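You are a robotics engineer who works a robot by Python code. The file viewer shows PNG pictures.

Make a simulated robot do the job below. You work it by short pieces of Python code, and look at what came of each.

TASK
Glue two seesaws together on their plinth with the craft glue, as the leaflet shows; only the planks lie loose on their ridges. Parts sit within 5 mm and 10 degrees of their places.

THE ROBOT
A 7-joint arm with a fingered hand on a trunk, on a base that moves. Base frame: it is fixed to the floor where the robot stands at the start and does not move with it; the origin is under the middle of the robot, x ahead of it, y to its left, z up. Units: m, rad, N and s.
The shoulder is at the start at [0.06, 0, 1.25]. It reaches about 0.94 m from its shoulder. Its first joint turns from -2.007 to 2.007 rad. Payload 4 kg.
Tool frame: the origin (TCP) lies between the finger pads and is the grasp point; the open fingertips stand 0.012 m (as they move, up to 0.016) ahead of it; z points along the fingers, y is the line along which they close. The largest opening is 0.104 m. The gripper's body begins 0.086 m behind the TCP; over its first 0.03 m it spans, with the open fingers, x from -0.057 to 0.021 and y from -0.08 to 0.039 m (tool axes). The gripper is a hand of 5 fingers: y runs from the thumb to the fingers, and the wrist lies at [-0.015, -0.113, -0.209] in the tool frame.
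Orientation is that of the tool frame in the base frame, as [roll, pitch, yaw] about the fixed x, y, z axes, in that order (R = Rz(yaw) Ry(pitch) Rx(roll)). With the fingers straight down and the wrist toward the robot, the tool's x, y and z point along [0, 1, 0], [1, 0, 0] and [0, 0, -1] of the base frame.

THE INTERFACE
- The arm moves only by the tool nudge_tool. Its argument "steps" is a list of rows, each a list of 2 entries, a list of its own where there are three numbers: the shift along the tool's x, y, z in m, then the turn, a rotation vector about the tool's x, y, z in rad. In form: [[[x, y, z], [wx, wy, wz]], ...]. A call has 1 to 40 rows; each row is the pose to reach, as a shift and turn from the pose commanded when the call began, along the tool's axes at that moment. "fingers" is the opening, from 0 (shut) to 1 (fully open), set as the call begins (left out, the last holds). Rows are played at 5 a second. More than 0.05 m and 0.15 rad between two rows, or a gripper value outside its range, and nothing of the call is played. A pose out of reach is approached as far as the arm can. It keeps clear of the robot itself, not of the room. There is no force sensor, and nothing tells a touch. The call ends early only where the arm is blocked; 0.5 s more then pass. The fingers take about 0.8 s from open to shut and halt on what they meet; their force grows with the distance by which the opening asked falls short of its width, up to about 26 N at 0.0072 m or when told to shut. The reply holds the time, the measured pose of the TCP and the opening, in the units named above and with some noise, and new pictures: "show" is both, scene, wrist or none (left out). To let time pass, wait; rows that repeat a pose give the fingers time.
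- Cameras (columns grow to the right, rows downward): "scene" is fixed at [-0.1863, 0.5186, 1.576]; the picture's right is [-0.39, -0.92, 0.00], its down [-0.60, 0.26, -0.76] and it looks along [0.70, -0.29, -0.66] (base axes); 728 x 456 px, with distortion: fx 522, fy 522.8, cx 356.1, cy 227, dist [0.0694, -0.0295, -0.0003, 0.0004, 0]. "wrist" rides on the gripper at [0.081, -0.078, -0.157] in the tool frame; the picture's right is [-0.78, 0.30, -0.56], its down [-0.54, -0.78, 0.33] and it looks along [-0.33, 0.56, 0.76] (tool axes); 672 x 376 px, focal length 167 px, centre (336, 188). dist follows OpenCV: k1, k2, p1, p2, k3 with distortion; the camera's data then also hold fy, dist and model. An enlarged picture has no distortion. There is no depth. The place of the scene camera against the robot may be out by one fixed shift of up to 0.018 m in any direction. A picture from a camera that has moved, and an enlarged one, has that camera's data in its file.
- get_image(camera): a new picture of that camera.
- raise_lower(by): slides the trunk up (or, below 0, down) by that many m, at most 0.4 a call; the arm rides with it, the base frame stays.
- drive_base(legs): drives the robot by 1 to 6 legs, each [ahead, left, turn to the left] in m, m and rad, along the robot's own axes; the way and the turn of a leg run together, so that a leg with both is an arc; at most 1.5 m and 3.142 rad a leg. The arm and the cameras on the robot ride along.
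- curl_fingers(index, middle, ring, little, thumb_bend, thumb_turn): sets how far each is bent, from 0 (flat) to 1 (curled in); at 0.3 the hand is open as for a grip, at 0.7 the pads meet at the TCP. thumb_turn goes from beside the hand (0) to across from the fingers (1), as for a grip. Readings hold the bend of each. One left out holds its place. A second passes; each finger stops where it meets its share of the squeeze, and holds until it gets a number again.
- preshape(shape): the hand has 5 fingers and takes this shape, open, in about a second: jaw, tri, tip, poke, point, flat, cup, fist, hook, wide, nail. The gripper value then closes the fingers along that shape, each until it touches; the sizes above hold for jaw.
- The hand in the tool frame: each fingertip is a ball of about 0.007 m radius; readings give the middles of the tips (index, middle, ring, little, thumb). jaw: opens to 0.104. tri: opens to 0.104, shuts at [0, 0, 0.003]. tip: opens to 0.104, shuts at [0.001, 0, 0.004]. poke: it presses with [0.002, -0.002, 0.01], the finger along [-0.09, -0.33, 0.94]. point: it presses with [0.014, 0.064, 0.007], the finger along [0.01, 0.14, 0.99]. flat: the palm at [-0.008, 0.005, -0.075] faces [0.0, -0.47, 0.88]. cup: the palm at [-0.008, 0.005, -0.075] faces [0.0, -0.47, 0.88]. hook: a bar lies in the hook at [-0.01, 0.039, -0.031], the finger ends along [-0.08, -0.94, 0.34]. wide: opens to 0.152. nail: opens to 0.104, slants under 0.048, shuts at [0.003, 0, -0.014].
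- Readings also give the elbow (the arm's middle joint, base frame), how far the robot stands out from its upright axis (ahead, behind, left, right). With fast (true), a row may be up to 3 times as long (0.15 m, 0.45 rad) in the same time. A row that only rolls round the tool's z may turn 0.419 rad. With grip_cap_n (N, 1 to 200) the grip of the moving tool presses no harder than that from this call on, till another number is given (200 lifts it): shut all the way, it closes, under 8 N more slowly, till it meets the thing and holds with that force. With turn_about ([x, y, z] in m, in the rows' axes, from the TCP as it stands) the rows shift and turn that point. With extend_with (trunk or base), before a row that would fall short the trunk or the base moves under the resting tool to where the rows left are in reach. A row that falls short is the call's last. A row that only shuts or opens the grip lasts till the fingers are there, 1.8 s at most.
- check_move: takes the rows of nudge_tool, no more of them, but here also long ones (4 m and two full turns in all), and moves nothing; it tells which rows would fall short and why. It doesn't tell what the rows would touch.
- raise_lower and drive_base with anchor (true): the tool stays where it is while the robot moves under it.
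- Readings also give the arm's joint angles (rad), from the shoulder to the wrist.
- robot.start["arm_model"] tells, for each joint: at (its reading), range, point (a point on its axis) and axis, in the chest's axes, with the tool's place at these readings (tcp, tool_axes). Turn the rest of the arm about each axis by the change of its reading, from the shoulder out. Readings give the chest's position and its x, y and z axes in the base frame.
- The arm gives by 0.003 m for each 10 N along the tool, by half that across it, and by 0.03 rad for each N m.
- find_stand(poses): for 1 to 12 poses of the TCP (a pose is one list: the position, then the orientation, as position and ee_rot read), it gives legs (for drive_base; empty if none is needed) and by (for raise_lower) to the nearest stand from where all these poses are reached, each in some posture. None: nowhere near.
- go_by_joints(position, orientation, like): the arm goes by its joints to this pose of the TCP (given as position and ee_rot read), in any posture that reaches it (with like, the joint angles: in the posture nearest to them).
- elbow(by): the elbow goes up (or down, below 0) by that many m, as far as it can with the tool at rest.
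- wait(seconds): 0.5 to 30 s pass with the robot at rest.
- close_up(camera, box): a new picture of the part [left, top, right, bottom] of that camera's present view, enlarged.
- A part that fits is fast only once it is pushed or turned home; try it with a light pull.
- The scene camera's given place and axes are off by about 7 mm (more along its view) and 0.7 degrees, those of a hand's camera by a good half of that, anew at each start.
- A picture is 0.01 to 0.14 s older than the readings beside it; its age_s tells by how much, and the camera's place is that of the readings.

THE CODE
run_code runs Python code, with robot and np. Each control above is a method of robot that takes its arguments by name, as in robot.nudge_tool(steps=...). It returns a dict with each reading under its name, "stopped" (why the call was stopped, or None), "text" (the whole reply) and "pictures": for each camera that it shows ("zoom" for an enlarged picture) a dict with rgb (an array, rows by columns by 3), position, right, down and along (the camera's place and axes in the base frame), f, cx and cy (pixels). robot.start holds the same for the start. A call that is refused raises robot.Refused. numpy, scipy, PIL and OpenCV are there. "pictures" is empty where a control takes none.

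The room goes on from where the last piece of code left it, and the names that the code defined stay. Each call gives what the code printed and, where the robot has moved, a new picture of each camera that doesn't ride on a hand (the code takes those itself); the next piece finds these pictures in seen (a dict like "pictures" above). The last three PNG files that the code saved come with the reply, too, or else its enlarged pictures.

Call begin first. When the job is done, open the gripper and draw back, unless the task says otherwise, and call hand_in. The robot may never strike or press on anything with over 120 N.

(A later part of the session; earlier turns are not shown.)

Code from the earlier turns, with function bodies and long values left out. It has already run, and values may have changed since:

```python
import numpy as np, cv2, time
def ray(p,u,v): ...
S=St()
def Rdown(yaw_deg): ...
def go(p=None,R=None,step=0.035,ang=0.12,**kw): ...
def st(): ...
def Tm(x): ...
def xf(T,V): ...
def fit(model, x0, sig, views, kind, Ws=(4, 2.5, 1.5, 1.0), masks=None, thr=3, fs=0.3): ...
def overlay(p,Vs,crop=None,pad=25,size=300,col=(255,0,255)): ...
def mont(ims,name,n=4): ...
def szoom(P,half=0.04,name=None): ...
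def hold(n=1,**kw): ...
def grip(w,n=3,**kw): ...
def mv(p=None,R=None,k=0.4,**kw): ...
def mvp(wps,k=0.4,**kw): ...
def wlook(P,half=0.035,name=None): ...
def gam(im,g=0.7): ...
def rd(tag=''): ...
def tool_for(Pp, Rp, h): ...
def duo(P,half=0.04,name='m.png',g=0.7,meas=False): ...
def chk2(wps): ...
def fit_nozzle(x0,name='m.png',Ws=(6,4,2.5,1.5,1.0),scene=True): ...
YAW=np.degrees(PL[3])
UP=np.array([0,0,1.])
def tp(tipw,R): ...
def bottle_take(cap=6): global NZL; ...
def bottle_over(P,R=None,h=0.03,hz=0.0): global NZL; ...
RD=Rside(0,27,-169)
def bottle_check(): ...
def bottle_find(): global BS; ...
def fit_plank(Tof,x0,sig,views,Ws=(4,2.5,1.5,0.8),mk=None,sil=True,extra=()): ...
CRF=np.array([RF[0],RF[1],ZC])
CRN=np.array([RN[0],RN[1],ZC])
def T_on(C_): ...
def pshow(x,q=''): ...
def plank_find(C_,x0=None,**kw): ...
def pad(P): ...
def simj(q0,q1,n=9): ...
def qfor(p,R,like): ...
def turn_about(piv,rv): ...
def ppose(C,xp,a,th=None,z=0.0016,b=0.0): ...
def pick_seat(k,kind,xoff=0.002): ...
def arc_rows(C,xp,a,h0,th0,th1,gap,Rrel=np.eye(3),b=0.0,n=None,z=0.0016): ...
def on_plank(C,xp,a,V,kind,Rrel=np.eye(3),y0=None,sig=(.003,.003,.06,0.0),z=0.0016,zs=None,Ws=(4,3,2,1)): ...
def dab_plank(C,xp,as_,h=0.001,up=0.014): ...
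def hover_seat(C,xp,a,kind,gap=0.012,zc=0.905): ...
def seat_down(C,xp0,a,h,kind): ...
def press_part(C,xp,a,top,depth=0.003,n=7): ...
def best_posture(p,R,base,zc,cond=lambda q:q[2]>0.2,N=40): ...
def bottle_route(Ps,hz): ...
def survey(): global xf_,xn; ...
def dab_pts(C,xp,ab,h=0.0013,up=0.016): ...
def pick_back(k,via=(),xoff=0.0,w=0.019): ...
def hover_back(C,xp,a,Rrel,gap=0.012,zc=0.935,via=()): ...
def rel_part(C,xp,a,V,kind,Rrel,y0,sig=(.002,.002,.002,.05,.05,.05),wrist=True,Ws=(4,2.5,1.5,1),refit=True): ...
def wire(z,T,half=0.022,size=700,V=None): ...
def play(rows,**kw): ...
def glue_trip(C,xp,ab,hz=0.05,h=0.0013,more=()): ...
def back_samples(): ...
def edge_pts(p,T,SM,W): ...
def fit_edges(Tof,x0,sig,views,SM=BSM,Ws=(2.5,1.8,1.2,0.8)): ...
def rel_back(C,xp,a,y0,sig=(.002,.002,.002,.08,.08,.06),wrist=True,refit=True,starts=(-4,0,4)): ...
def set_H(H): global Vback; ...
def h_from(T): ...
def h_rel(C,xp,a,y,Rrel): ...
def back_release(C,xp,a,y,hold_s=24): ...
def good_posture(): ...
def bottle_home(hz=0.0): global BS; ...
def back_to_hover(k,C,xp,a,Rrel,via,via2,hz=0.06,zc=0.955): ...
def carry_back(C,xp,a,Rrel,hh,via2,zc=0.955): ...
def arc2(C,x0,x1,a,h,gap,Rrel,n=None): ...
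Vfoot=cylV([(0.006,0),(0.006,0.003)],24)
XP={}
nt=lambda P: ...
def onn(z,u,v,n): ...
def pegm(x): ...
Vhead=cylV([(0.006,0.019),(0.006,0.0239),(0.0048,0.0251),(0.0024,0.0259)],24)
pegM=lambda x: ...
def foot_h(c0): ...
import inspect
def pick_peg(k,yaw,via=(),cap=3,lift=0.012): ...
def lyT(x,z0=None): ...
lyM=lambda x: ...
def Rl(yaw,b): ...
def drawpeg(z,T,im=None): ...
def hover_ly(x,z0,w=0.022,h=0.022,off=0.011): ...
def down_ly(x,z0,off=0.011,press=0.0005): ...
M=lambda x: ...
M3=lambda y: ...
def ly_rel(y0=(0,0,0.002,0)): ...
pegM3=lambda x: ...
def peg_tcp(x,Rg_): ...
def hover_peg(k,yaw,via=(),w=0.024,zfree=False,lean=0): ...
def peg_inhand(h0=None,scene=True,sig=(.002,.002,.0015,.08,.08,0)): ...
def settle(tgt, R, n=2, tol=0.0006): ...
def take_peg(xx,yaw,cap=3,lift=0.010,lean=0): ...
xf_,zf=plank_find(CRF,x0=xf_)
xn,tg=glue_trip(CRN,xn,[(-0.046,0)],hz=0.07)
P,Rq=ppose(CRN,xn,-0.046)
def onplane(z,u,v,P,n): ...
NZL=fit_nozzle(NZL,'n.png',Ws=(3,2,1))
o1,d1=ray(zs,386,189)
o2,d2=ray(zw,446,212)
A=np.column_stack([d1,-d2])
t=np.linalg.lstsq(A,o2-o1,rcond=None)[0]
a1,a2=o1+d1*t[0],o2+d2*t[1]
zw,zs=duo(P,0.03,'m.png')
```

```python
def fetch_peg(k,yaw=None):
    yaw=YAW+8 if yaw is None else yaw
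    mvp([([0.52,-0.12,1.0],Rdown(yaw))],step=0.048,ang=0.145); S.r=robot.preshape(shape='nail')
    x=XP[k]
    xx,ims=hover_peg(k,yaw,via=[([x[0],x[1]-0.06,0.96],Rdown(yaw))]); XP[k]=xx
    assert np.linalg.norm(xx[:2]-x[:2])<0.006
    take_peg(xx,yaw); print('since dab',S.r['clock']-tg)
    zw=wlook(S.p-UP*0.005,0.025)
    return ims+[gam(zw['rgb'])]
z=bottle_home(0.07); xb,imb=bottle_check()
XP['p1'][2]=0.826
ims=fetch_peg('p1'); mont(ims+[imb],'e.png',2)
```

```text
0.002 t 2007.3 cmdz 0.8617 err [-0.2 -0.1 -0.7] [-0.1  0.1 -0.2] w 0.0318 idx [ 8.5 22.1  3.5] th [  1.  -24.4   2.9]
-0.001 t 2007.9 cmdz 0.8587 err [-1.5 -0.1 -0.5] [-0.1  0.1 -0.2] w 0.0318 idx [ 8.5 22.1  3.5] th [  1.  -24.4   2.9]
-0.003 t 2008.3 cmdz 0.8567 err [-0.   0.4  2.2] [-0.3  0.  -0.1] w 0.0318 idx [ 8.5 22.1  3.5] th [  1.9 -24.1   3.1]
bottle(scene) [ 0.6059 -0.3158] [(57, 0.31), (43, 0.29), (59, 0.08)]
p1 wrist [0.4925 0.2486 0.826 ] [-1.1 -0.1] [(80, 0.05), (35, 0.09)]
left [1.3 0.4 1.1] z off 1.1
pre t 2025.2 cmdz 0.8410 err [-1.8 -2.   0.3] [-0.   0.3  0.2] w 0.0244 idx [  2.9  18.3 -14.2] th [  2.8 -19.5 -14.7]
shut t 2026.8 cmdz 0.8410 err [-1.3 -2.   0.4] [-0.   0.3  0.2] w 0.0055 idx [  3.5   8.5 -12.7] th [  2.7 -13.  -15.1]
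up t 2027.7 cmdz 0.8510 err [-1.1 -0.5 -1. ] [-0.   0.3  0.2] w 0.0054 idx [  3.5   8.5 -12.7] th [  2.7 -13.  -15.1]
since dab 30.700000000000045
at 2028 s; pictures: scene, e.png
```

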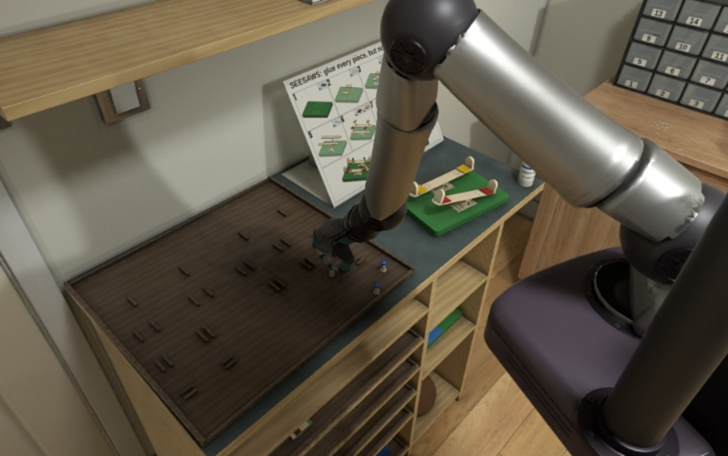

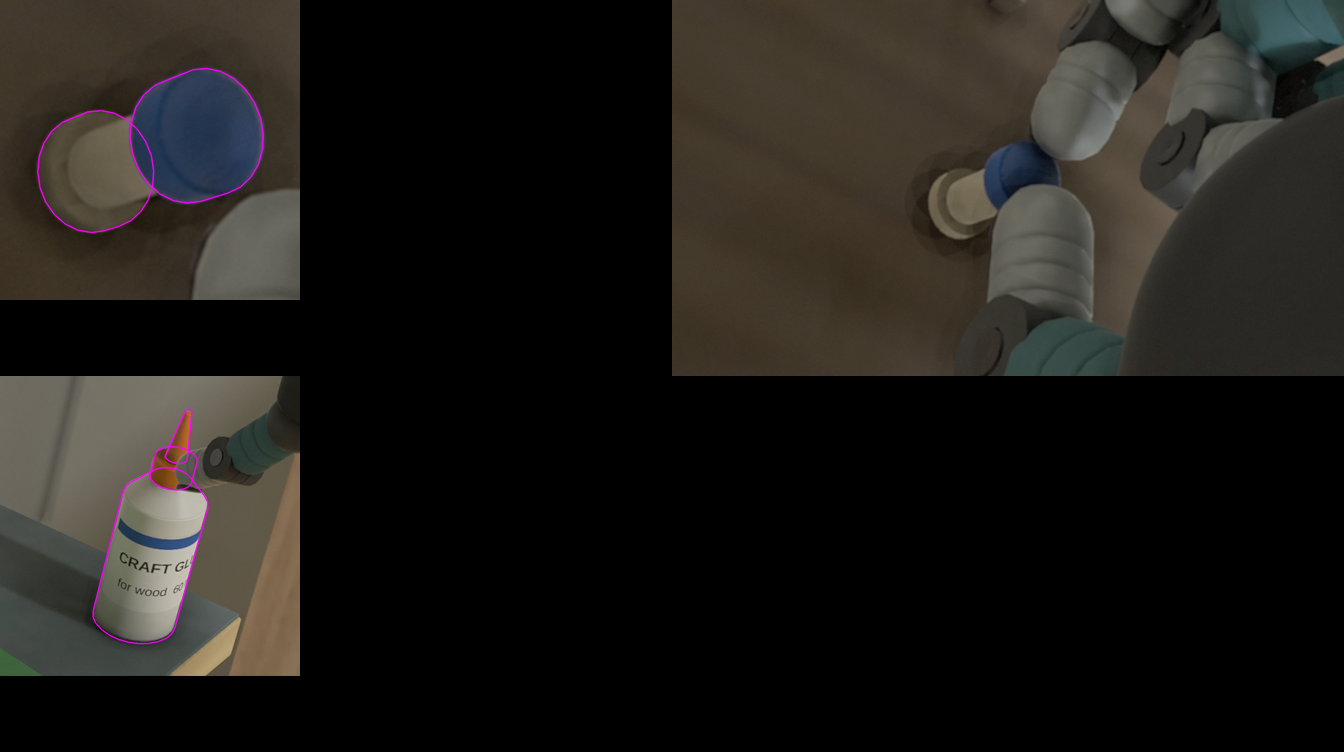

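```python
def peg_h0():
    ft=np.array(S.r['fingertips']); m_=(ft[0]+ft[4])/2; return np.array([m_[0],-m_[1],-0.0158,0,0,0])
def peg_hover(C,xp,a,h,gap=0.008):
    P,Rq=ppose(C,xp,a); pt,Rt=tool_for(P+Rq[:,2]*gap,Rq,h)
    w=[([S.p[0],S.p[1],0.95],S.R,0.025),([pt[0],pt[1],0.95],Rt),(pt,Rt,0.016)]
    t=chk2(w); assert t.startswith('every'),t
    mvp(w,step=0.045,ang=0.14); mv(); rd()
def rel_peg(C,xp,a,y0,sig=(.002,.002,.0015,.06,.06,0),refit=True,kinds=('blue','orange'),wrist=True):
    s=np.sign(a); P,Rq=ppose(C,xp,a)
    if refit:
        zs=szoom(ppose(C,xp,s*0.015)[0]+UP*0.008,0.06); xp,q=fit_plank(T_on(C),xp,(.003,.003,.04,.05),[zs],Ws=(5,3,1.5,0.8)); pshow(xp,q)
    P,Rq=ppose(C,xp,a); c=P+Rq[:,2]*(0.012+y0[2])
    views=[szoom(c,0.02)]+([wlook(c,0.025)] if wrist else [])
    m=lambda y:[xf((P+Rq@y[:3],Rq@Tm(y)[1]),v) for v in (Vhead,Vfoot)[:len(kinds)]]
    y,q=fit(m,y0,sig,views,list(kinds),Ws=(4,2.5,1.5,1),thr=2)
    print('  peg at %.1f across %.1f up %.1f roll %.1f lean %.1f'%((a+y[0])*1e3,y[1]*1e3,y[2]*1e3,*np.degrees(y[3:5])),q)
    mm=[xf((P+Rq@y[:3],Rq@Tm(y)[1]),v) for v in (Vhead,Vfoot)]
    return xp,y,[overlay(v,mm,size=450) for v in views],views
hP=peg_h0(); a=-0.046
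peg_hover(CRN,xn,a,hP); st()
xn,y,ims,vs=rel_peg(CRN,xn,a,[0,0,0.008,0,0,0])
mont(ims+[gam(v['rgb']) for v in vs],'e.png',2)
```

```text
t 2032.9 cmdz 0.8775 err [-0.3 -0.3 -0.6] [-0.   0.1 -0.1] w 0.0044 idx [  3.5   8.5 -12.7] th [  1.8 -12.8 -15.3]
t 2032.9 p [0.5797, -0.1635, 0.8769] w 0.0044 err mm [-0.3 -0.3 -0.6] deg [-0.01  0.09 -0.1 ] 
  q [0.658, 1.068, 0.175, 1.538, -1.97, -0.476, 1.391] elbow [0.3, -0.1848, 1.3721] trunk [-0.785, 0.205] base [-0.0009, 0.0044, -0.003]
  plank along -1.7 across -1.3 yaw -0.5 tilt -13.8  [('e', 91, 0.13), ('m', 28, 0.12)]
  peg at -46.0 across 2.1 up 5.9 roll 4.5 lean -1.1 [(53, 0.52), (33, 0.22), (54, 0.07), (56, 0.12)]
at 2033 s; pictures: scene, e.png
```

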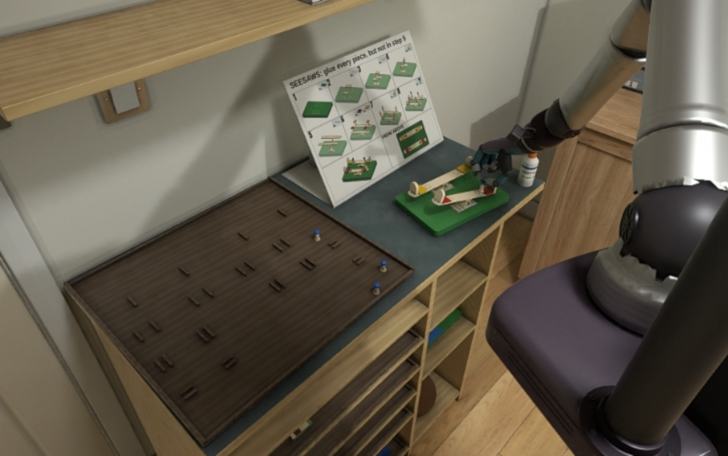

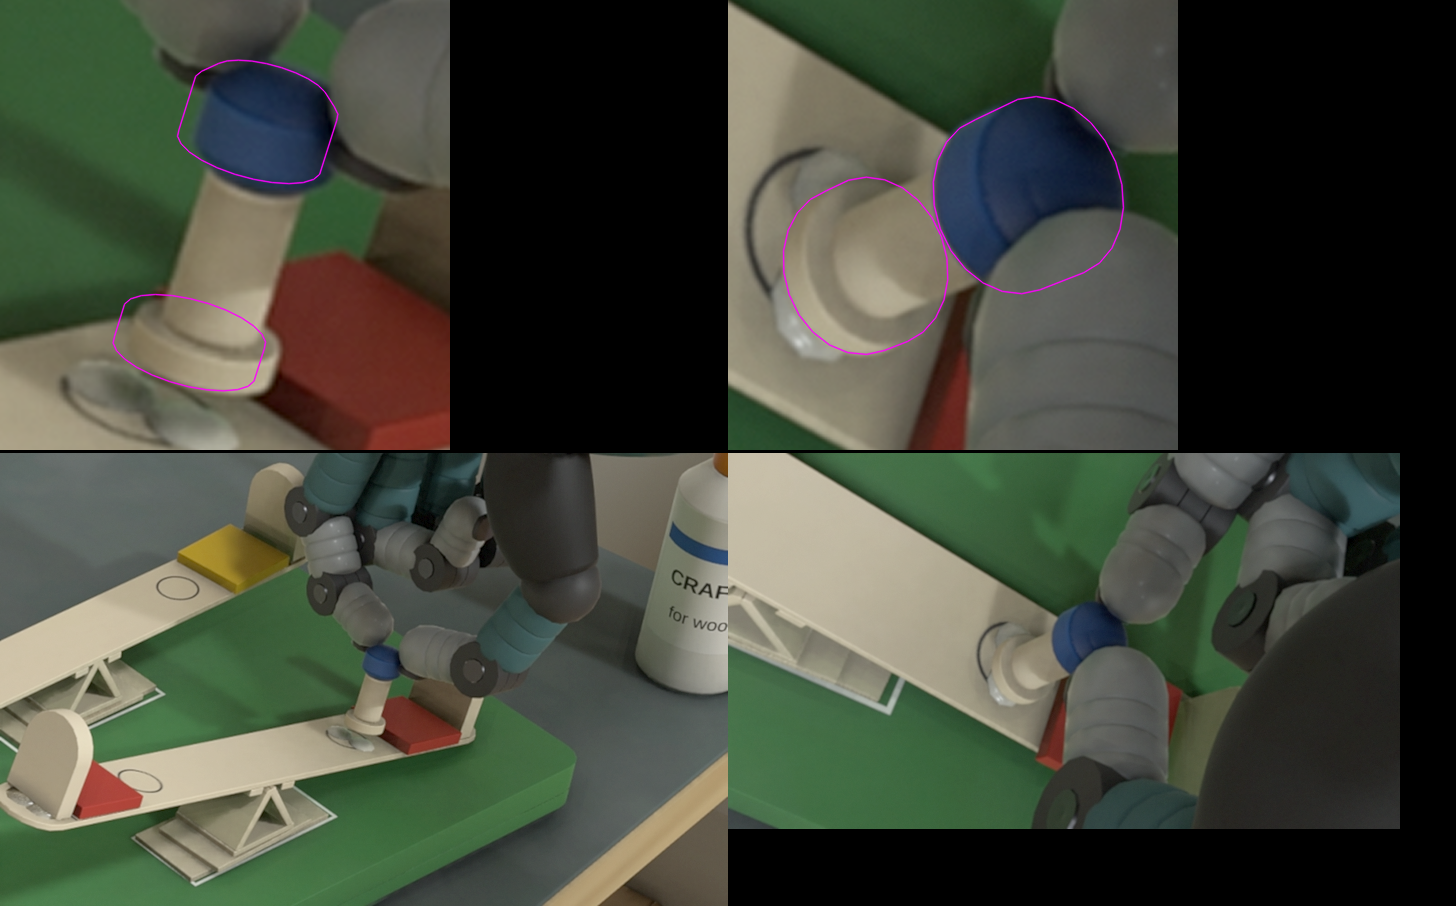

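```python
def rel_peg2(C,xp,a,y0,refit=True,kinds=('blue','orange'),sig=(.002,.002,.0015,.06,.06,0)):
    # each camera gets its own small shift, so both outlines fit; returns their mean
    s=np.sign(a)
    if refit:
        zs=szoom(ppose(C,xp,s*0.015)[0]+UP*0.008,0.06); xp,q=fit_plank(T_on(C),xp,(.003,.003,.04,.05),[zs],Ws=(5,3,1.5,0.8)); pshow(xp,q)
    P,Rq=ppose(C,xp,a); c=P+Rq[:,2]*(0.012+y0[2]); views=[szoom(c,0.02),wlook(c,0.025)]
    m=lambda y:[xf((P+Rq@y[:3],Rq@Tm(y)[1]),v) for v in (Vhead,Vfoot)[:len(kinds)]]
    mm=lambda y:[xf((P+Rq@y[:3],Rq@Tm(y)[1]),v) for v in (Vhead,Vfoot)]
    y,q=fit(m,y0,sig,views,list(kinds),Ws=(4,2.5,1.5),thr=2); ims=[]; ys=[]
    for v,nm in zip(views,('scene','wrist')):
        yy,q=fit(m,y,(.0015,.0015,0,.03,.03,0),[v],list(kinds),Ws=(3,2,1),thr=2); ys.append(yy); ims.append(overlay(v,mm(yy),size=450))
        print('  %s: peg at %.1f across %.1f up %.1f roll %.1f lean %.1f'%(nm,(a+yy[0])*1e3,yy[1]*1e3,yy[2]*1e3,*np.degrees(yy[3:5])),q)
    return xp,(ys[0]+ys[1])/2,ims+[gam(v['rgb']) for v in views]
y[1]+=0.0005; y[0]-=0.0003
hP=h_rel(CRN,xn,a,y,np.eye(3)); hP[5]=0; print(hP[:3]*1000,np.degrees(hP[3:]))
P,Rq=ppose(CRN,xn,a)
mv(*tool_for(P+Rq[:,2]*0.0035,Rq,hP),step=0.006); rd()
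xn,y,ims=rel_peg2(CRN,xn,a,[0,0,0.0035,0,0,0]); mont(ims,'e.png',2)
```

```text
[  3.9912   3.6797 -17.2643] [ 4.3574 -1.0744  0.    ]
 t 2033.7 cmdz 0.8752 err [ 0.5  0.5 -0.7] [-0.1 -0.   0.2] w 0.0044 idx [  3.5   8.5 -12.7] th [  1.8 -12.8 -15.3]
  plank along -3.9 across -1.4 yaw -2.4 tilt -12.2  [('e', 83, 0.18), ('m', 30, 0.19)]
  scene: peg at -43.8 across -1.5 up 2.5 roll -0.7 lean -0.2 [(72, 0.18), (56, 0.08)]
  wrist: peg at -43.0 across -1.7 up 2.5 roll 0.4 lean -1.6 [(56, 0.07), (53, 0.1)]
at 2034 s; pictures: scene, e.png
```

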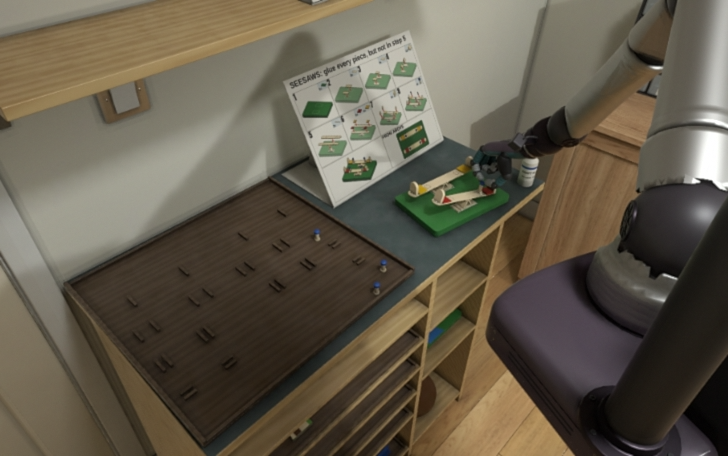

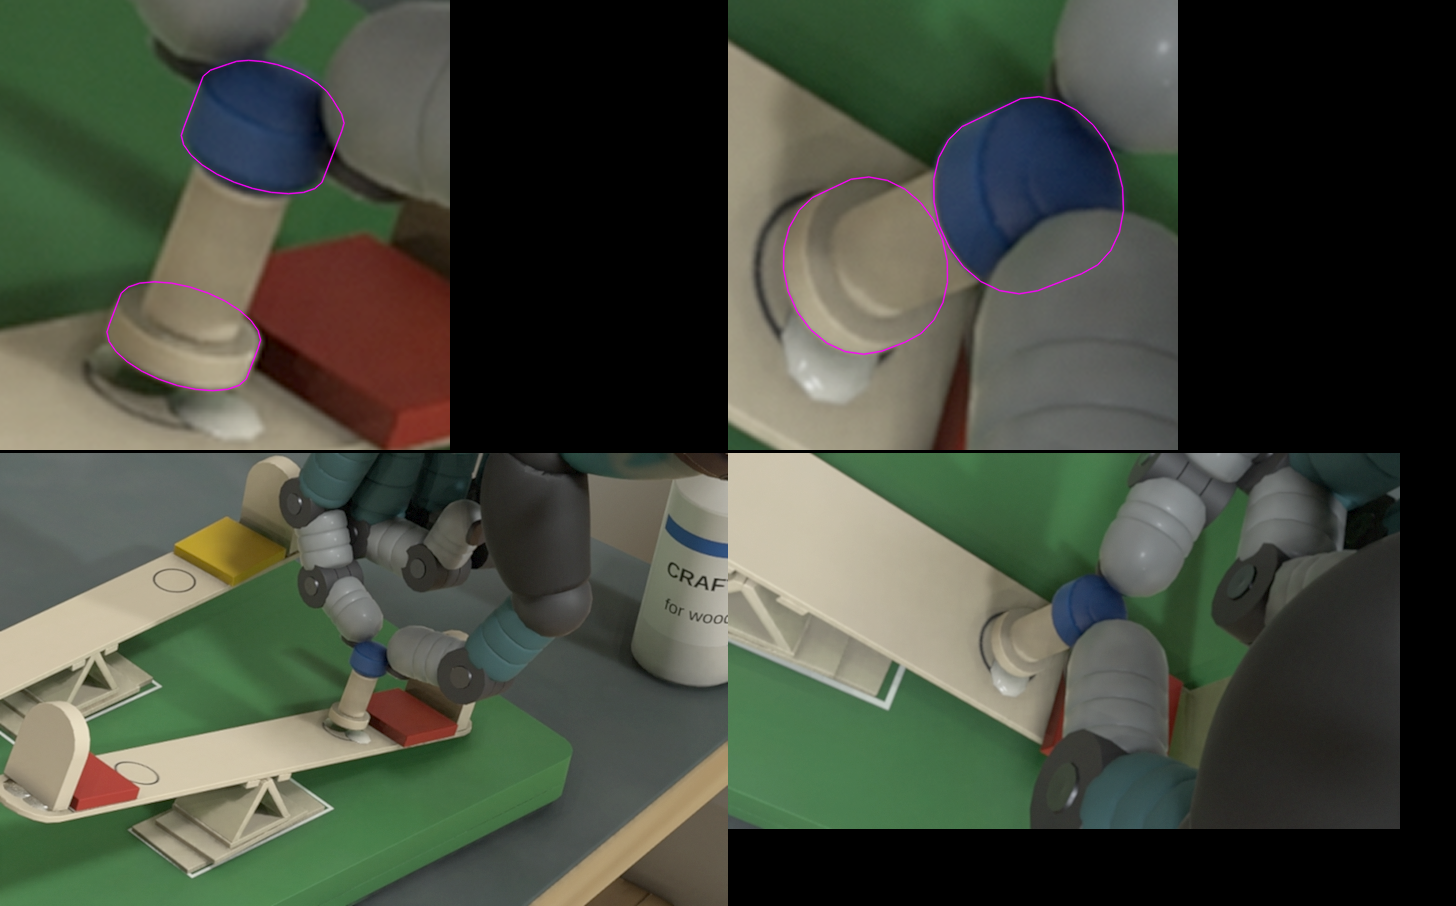

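```python
xn=np.array([-0.0018,-0.0014,np.radians(-0.4),np.radians(-13.8)])
xn,y,ims=rel_peg2(CRN,xn,a,[0,0,0.0035,0,0,0],refit=False); mont(ims[:2],'e.png',2)
```

```text
scene: peg at -45.6 across 0.1 up 3.9 roll -1.2 lean 1.3 [(72, 0.24), (58, 0.07)]
  wrist: peg at -45.0 across -0.1 up 3.9 roll -0.1 lean -0.1 [(57, 0.08), (51, 0.07)]
at 2034 s; pictures: e.png
```

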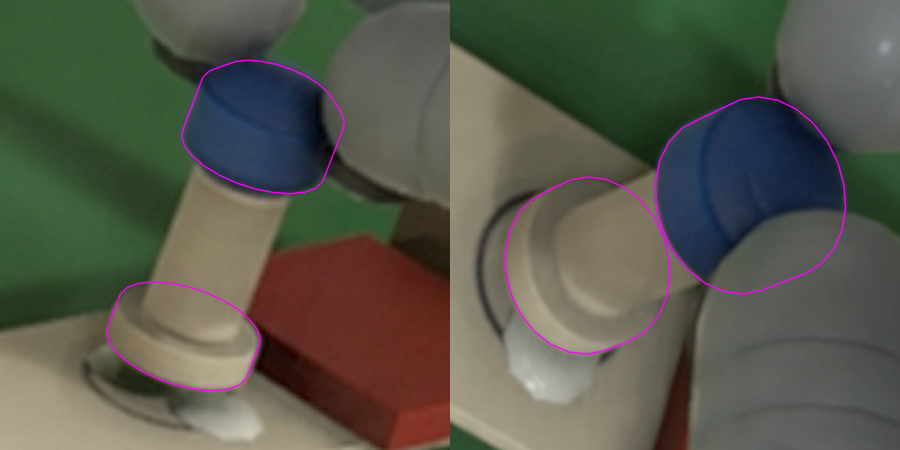

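```python
def press_peg(C,xp,a,h,gaps=(0.001,-0.0008,-0.002),lim=1.2):
    P,Rq=ppose(C,xp,a)
    for g in gaps:
        go(*tool_for(P+Rq[:,2]*g,Rq,h),step=0.003); hold(1); e=(np.array(S.r['position'])-S.p)@Rq[:,2]*1000; rd('%.1f e %.1f'%(g*1e3,e))
        if e>lim and g<0.0005: break
    print('since dab',S.r['clock']-tg)
hP=h_rel(CRN,xn,a,y,np.eye(3)); hP[5]=0
press_peg(CRN,xn,a,hP)
xn,y,ims=rel_peg2(CRN,xn,a,[0,0,0,0,0,0],refit=False); mont(ims,'e.png',2)
```

```text
1.0 e 0.9 t 2034.7 cmdz 0.8721 err [-0.2 -0.4  0.8] [-0.2 -0.   0. ] w 0.0044 idx [  3.5   8.5 -12.7] th [  1.8 -12.8 -15.3]
-0.8 e 1.8 t 2035.6 cmdz 0.8703 err [-1.5  0.2  2. ] [-0.2  0.  -0. ] w 0.0045 idx [  3.5   8.5 -12.7] th [  1.8 -12.8 -15.3]
since dab 38.59999999999991
  scene: peg at -46.4 across 1.3 up 0.1 roll -1.9 lean 1.6 [(68, 0.17), (33, 0.17)]
  wrist: peg at -45.4 across 0.0 up 0.1 roll -0.3 lean -0.4 [(57, 0.1), (54, 0.15)]
at 2036 s; pictures: scene, e.png
```

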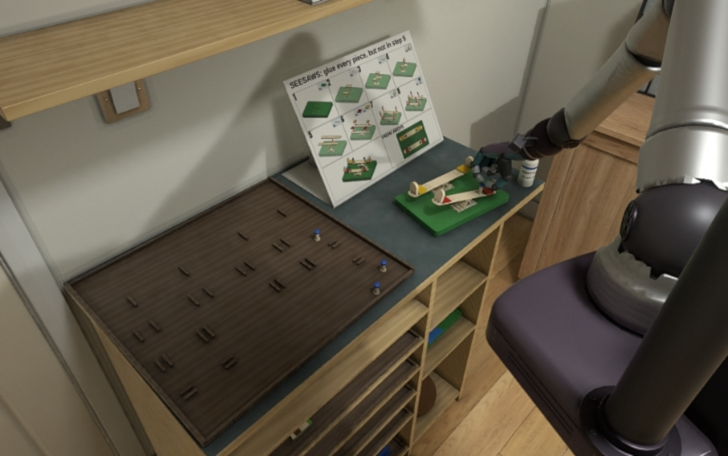

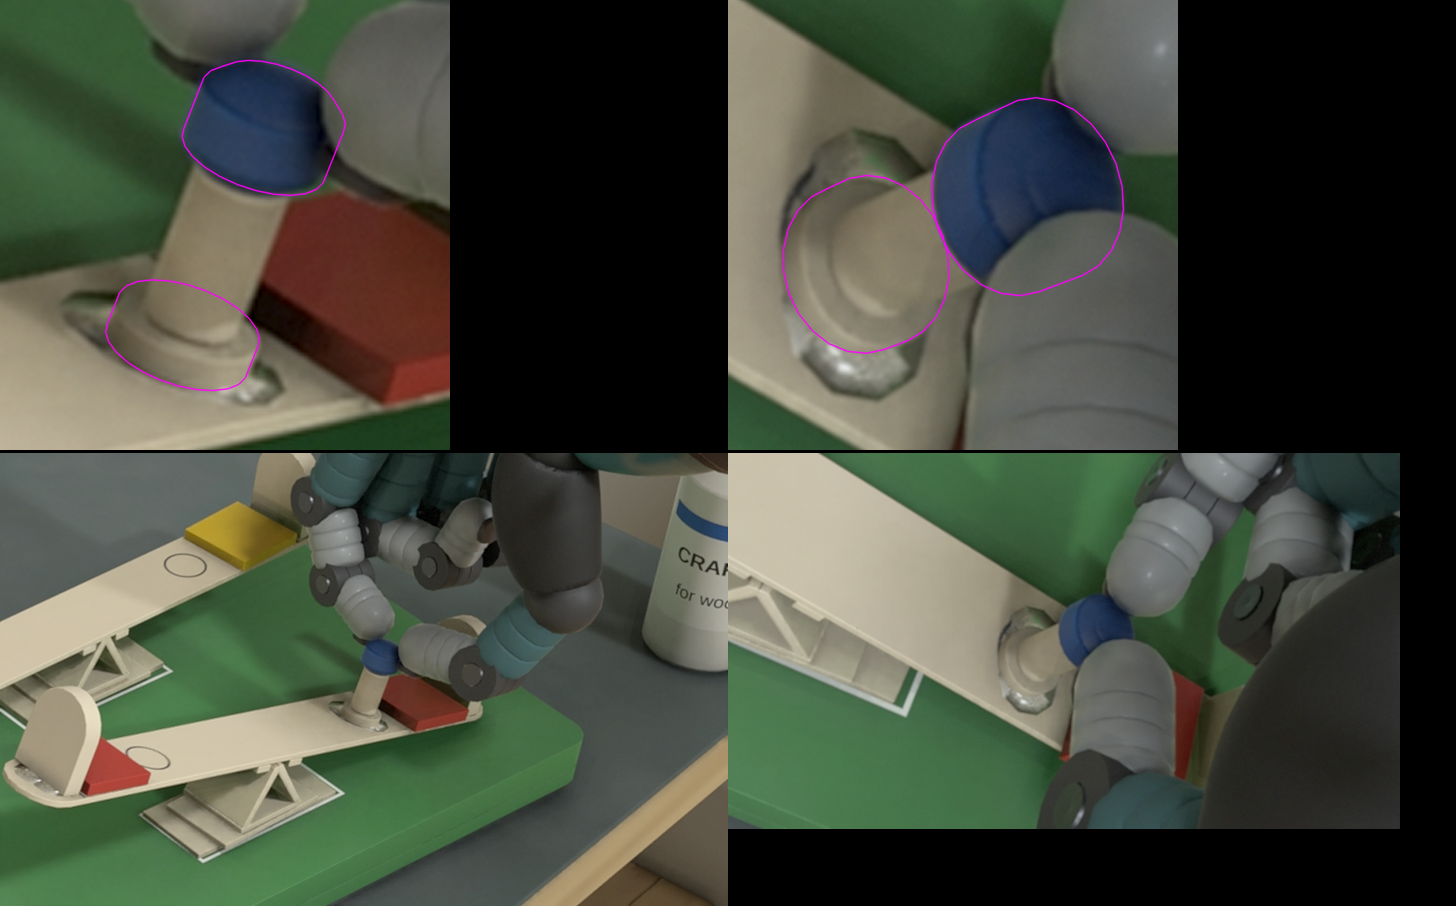

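```python
def peg_release(C,xp,a,hold_s=24):
    P,Rq=ppose(C,xp,a); nrm=Rq[:,2]
    S.r=robot.wait(seconds=hold_s); rd('held')
    e=(np.array(S.r['position'])-S.p)@nrm
    go(S.p+nrm*np.clip(e-0.0005,0,0.002)); grip(0.013,3); grip(0.022,2); rd('open')
    return rel_peg2(C,xp,a,[0,0,0,0,0,0],refit=False)
xn,y,ims=peg_release(CRN,xn,a); mont(ims,'e.png',2)
```

```text
held t 2059.6 cmdz 0.8703 err [-1.5  0.3  2. ] [-0.2  0.   0. ] w 0.0045 idx [  3.5   8.5 -12.7] th [  1.8 -12.8 -15.3]
open t 2062.3 cmdz 0.8716 err [-1.6  0.5  0.9] [-0.2 -0.   0. ] w 0.0222 idx [  2.5  18.2 -13.6] th [  2.4 -19.5 -14.7]
  scene: peg at -44.7 across 2.7 up 1.0 roll -1.5 lean 2.2 [(80, 0.19), (33, 0.17)]
  wrist: peg at -45.3 across 0.1 up 1.0 roll -0.0 lean -0.3 [(80, 0.09), (53, 0.15)]
at 2062 s; pictures: scene, e.png
```

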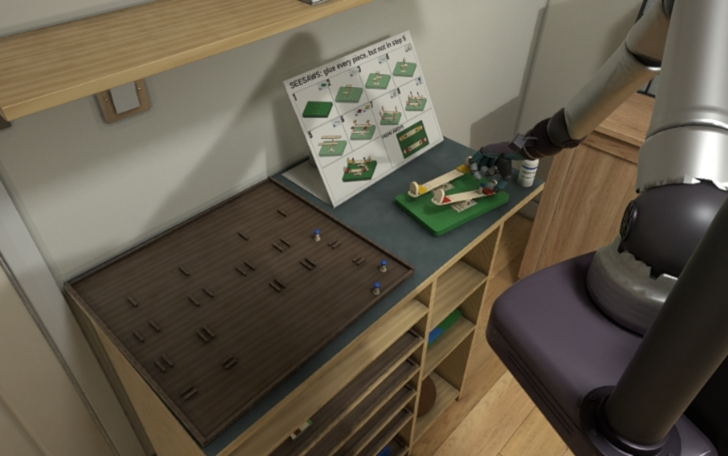

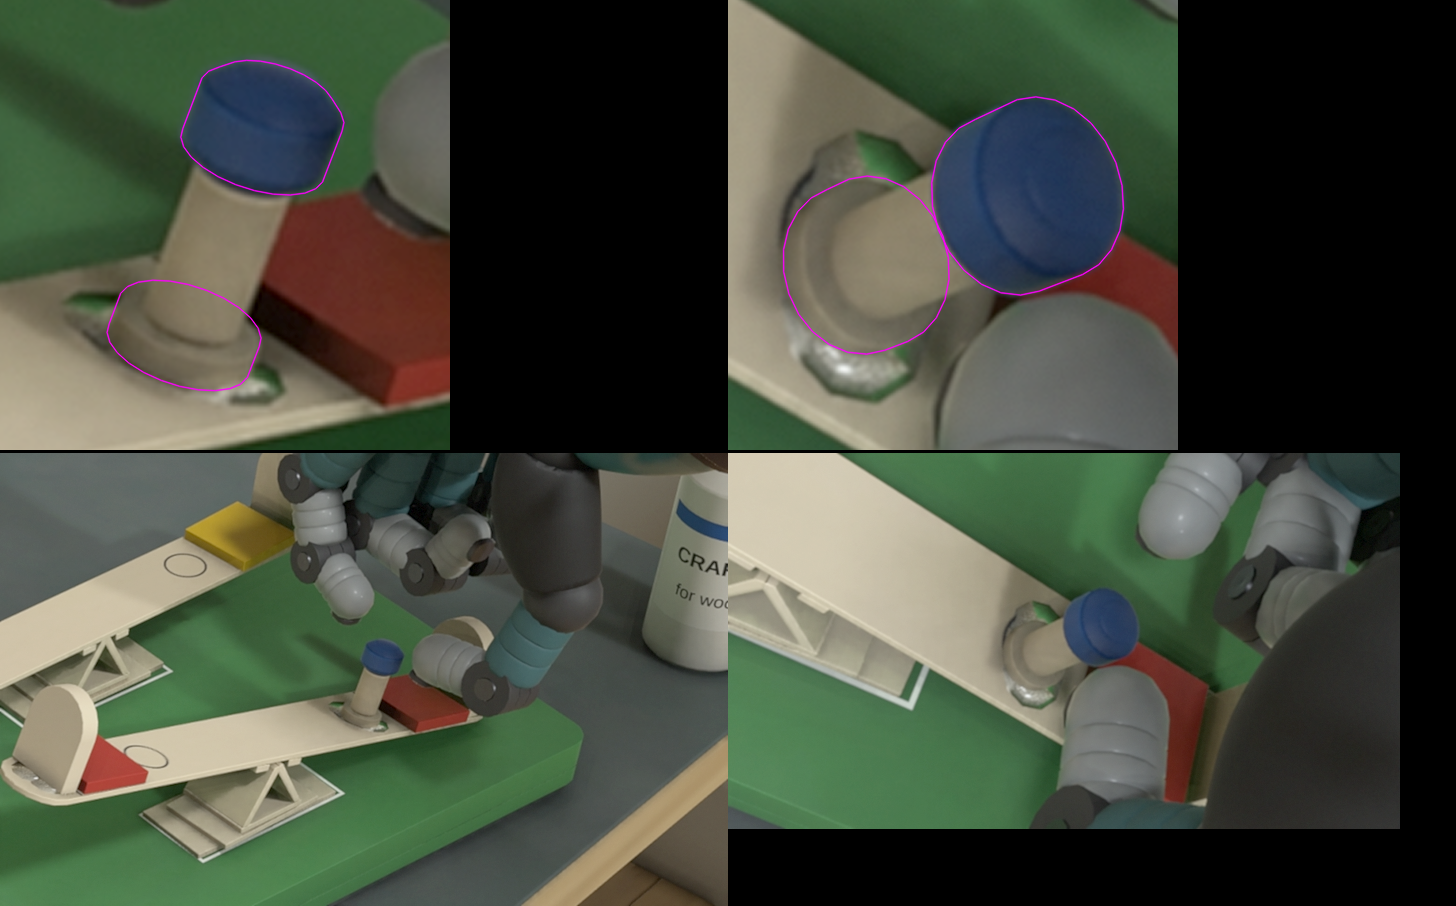

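```python
P,Rq=ppose(CRN,xn,a)
mvp([(S.p+Rq[:,2]*0.02,S.R,0.01),(S.p+Rq[:,2]*0.02+UP*0.07,S.R)])
good_posture()
xn,zs=plank_find(CRN,x0=xn); xf_,zf=plank_find(CRF,x0=xf_)
ims=[]
for k in ('p2','p3','p4'):
    z=szoom(XP[k][:3]+UP*0.012,0.02); xs,q=fit(pegM,XP[k],[.004,.004,0,0,0,0],[z],['blue','orange'],Ws=(5,3,2,1),thr=2); print(k,xs[:3],q); XP[k]=xs; ims.append(overlay(z,pegM(xs)))
z=szoom((CRN+CRF)/2,0.08); mont([gam(z['rgb'])]+ims,'e.png',2)
```

```text
q [ 0.58  0.66 -0.04  1.67 -2.15 -0.45  1.7 ]
  plank along -1.8 across -1.5 yaw -1.2 tilt -13.7  [('e', 92, 0.14), ('m', 24, 0.16)]
  plank along 0.5 across 0.2 yaw 1.3 tilt 0.2  [('e', 81, 0.12), ('m', 46, 0.13)]
p2 [0.611  0.2351 0.8245] [(80, 0.07), (48, 0.1)]
p3 [0.4686 0.1455 0.8245] [(80, 0.07), (30, 0.09)]
p4 [0.419  0.185  0.8245] [(80, 0.05), (24, 0.11)]
at 2065 s; pictures: scene, e.png
```

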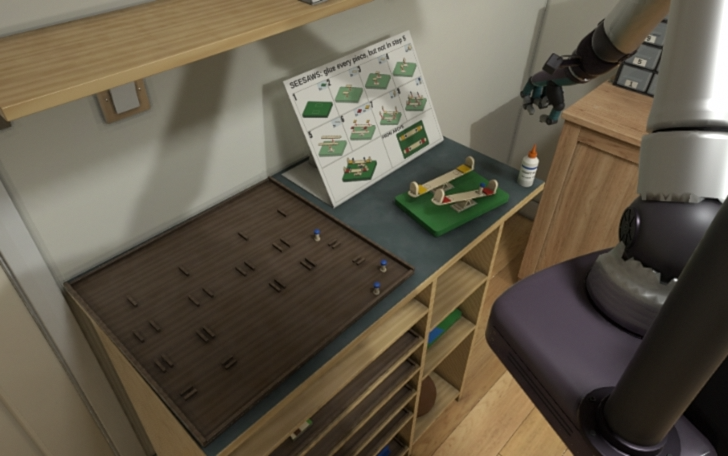

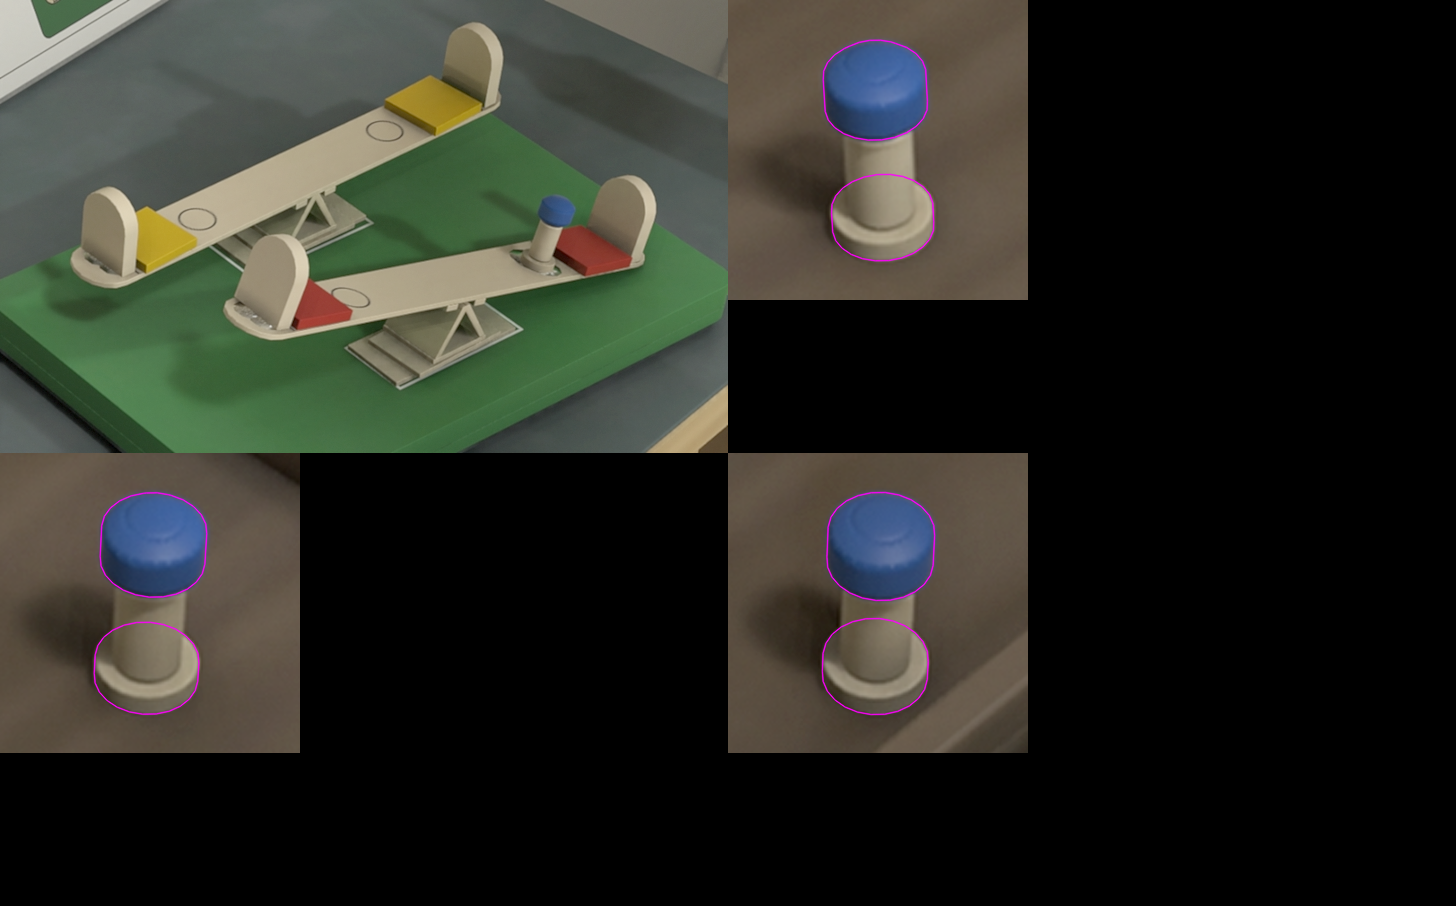

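```python
HP=0.0208
def glue_peg(C,xp,a,hz=0.07,b=-0.0012):
    global NZL
    bottle_find(); xp,zs=plank_find(C,x0=xp)
    P,Rq=ppose(C,xp,a)
    t=chk2(bottle_route([P],hz)); assert t.startswith('every'),t
    bottle_take(); assert S.r['joint angles'][4]<0.3, 'flipped wrist'
    bottle_over(P,R=RD,h=0.022,hz=hz)
    mv(*tp(P+UP*0.014,RD),step=0.01)
    for i in range(2): NZL=fit_nozzle(NZL,'n.png',Ws=(4,3,2,1))
    t=dab_pts(C,xp,[(a,b)],up=0.014); rd(); duo(P,0.03,'m.png'); return xp,t
a=-0.046
xf_,tg=glue_peg(CRF,xf_,a)
```

```text
bottle [ 0.6053 -0.3122] [(70, 0.25), (74, 0.23), (69, 0.17)]
bottle [ 0.6058 -0.3157] [(60, 0.33), (70, 0.32), (71, 0.06)]
edge gap 0.03539808094821412
  plank along 0.5 across 0.2 yaw 1.2 tilt 0.2  [('e', 83, 0.13), ('m', 46, 0.13)]
t 2071.8 p [0.5378, -0.3368, 0.8666] w 0.0618 err mm [-0.5  0.1  0.1] deg [ 0.16 -0.22  0.01] 
  q [1.391, 1.676, 0.557, 1.497, -1.058, -1.03, 1.223] elbow [0.122, -0.34, 1.1676] trunk [-0.785, 0.205] base [-0.0009, 0.0044, -0.003]
shut t 2076.8 cmdz 0.8596 err [-1.1 -0.4 -1.7] [ 0.2 -0.2  0.1] w 0.0314 idx [ 9.4 22.   4.2] th [  0.4 -24.7   3. ]
t 2084.5 p [0.6904, -0.1492, 0.9481] w 0.0304 err mm [-0.2  1.4 -0.8] deg [ 0.    0.25 -0.04] 
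  q [0.593, 1.192, 0.079, 1.382, -1.461, -1.101, -0.557] elbow [0.3293, -0.18, 1.3329] trunk [-0.785, 0.205] base [-0.0009, 0.0044, -0.003]
tip in tool [74.5 -0.1 -5.1] [2.2 0.4] [(64, 0.08), (63, 0.15), (23, 0.12), (66, 0.33)] tip world [ 0.6527 -0.1365  0.8862]
tip in tool [74.1 -1.8 -5.3] [ 2.1 -0.6] [(68, 0.14), (63, 0.13), (39, 0.08), (70, 0.21)] tip world [ 0.6535 -0.1413  0.8809]
tip in tool [74.2 -1.8 -5.3] [ 2.1 -0.6] [(69, 0.15), (63, 0.13), (39, 0.11), (69, 0.23)] tip world [ 0.6534 -0.1412  0.8809]
 t 2087.5 cmdz 0.9441 err [-0.7  1.4 -0.4] [-0.1  0.  -0.1] w 0.0312 idx [ 7.7 22.2  3.2] th [  0.4 -24.7   3. ]
at 2087 s; pictures: scene, n.png, m.png
```

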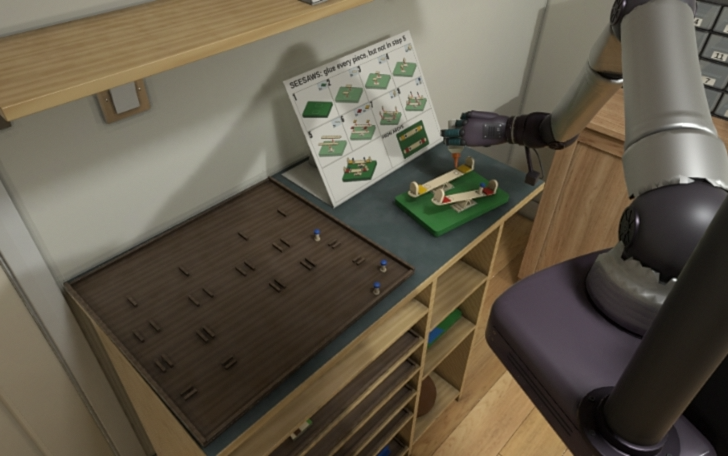

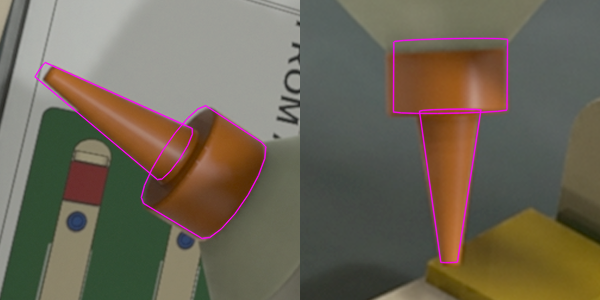

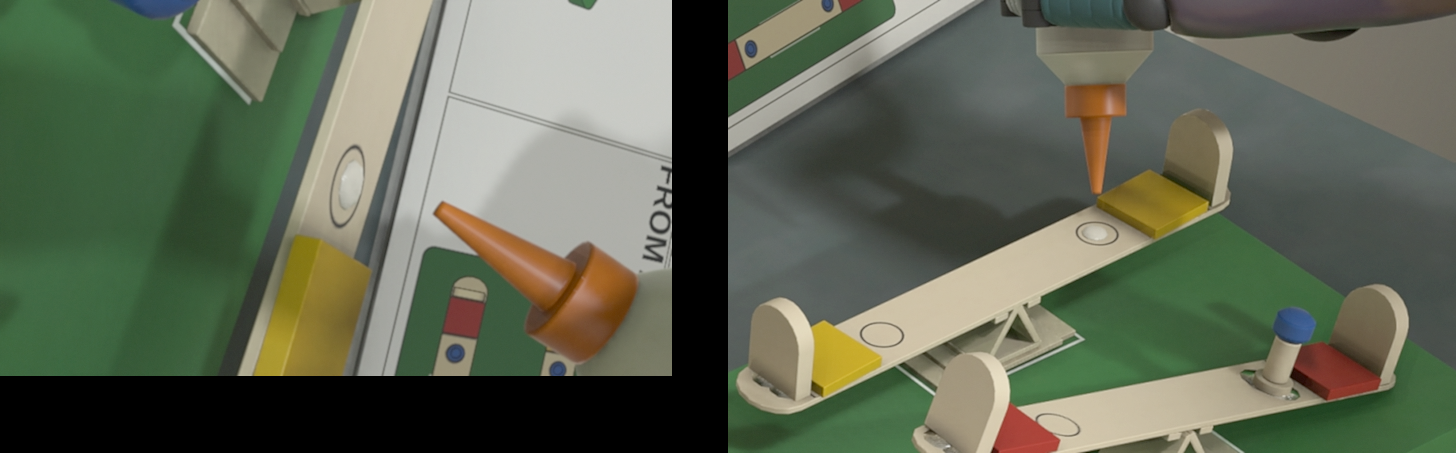

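```python
z=bottle_home(0.07); xb,imb=bottle_check()
ims=fetch_peg('p3'); mont(ims+[imb],'e.png',2)
```

```text
0.002 t 2095.2 cmdz 0.8616 err [ 0.6 -0.8 -0.5] [0.  0.1 0.1] w 0.0313 idx [ 7.7 22.2  3.2] th [  0.8 -24.7   3. ]
-0.001 t 2096.0 cmdz 0.8586 err [1.4 0.5 0.1] [0.  0.1 0.1] w 0.0303 idx [ 7.7 22.2  3.2] th [ -0.6 -24.2   3.5]
-0.003 t 2096.6 cmdz 0.8566 err [1.  0.5 1.8] [0.1 0.  0.1] w 0.0297 idx [ 7.7 22.2  3.2] th [ -0.6 -24.2   3.5]
bottle(scene) [ 0.609  -0.3164] [(59, 0.34), (49, 0.33), (68, 0.1)]
p3 wrist [0.4682 0.1451 0.8245] [-0.4 -0.4] [(80, 0.04), (17, 0.13)]
left [-1.5 -0.3 -0.8] z off 0.4
pre t 2113.2 cmdz 0.8393 err [ 2.7 -0.7  0.9] [-0.2 -0.2 -0.2] w 0.0246 idx [  2.4  19.2 -13.7] th [  3.6 -19.6 -15.4]
shut t 2114.9 cmdz 0.8393 err [2.7 0.2 0.4] [-0.1 -0.1 -0.2] w 0.006 idx [  3.9   8.3 -14. ] th [  2.  -12.9 -15.1]
up t 2116.0 cmdz 0.8493 err [ 1.6  0.7 -0. ] [-0.2 -0.2 -0. ] w 0.0056 idx [  3.5   8.3 -13.2] th [  2.  -12.9 -15.1]
since dab 28.5
at 2116 s; pictures: scene, e.png
```

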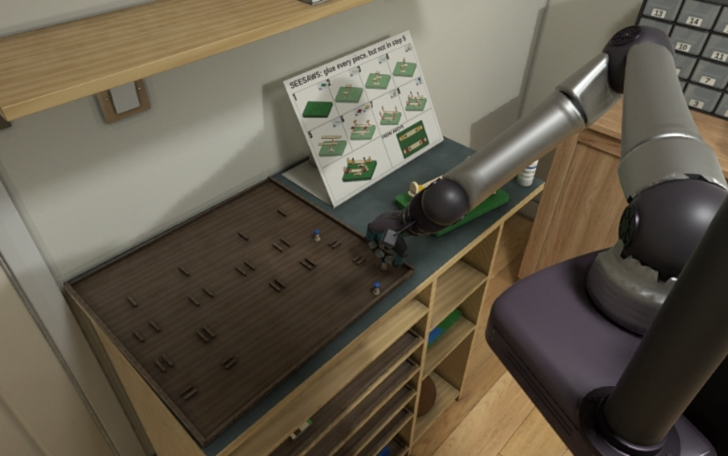

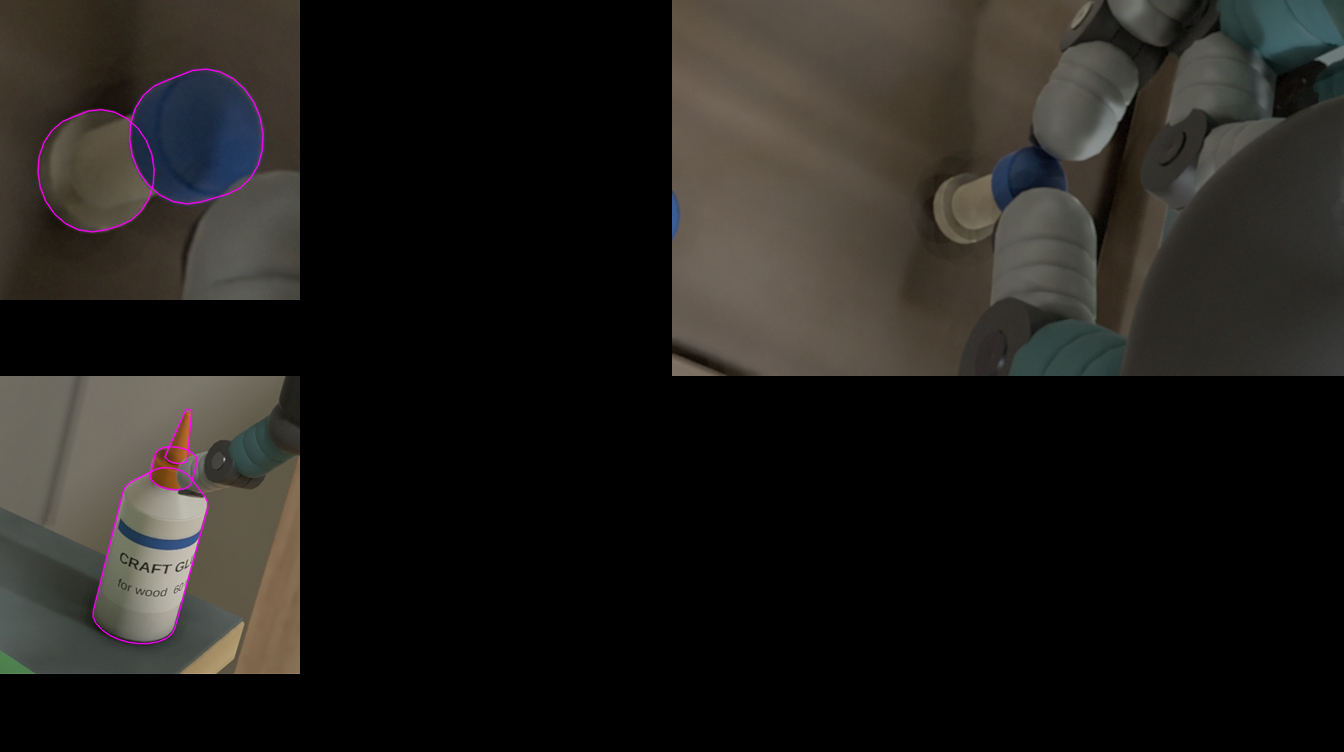

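```python
hP=peg_h0(); hP[3]=np.radians(3); hP[1]+=0.001; hP[2]=-0.016
peg_hover(CRF,xf_,a,hP); st()
_,y,ims=rel_peg2(CRF,xf_,a,[0,0,0.008,0,0,0],refit=False); mont(ims,'e.png',2)
```

```text
t 2120.8 cmdz 0.8924 err [-0.  -0.2  0.6] [ 0.  -0.1  0.1] w 0.0055 idx [  3.6   9.1 -14.4] th [  2.  -12.9 -15.1]
t 2120.8 p [0.6563, -0.1421, 0.893] w 0.0055 err mm [-0.  -0.2  0.6] deg [ 0.01 -0.09  0.09] 
  q [0.922, 1.295, 0.878, 1.463, -1.37, 0.257, 0.281] elbow [0.262, -0.2695, 1.3014] trunk [-0.785, 0.205] base [-0.0009, 0.0044, -0.003]
  scene: peg at -47.2 across -0.0 up 8.9 roll -2.3 lean 0.5 [(47, 0.11), (49, 0.09)]
  wrist: peg at -45.9 across -0.6 up 8.9 roll -1.5 lean 0.4 [(46, 0.06), (69, 0.09)]
at 2121 s; pictures: scene, e.png
```

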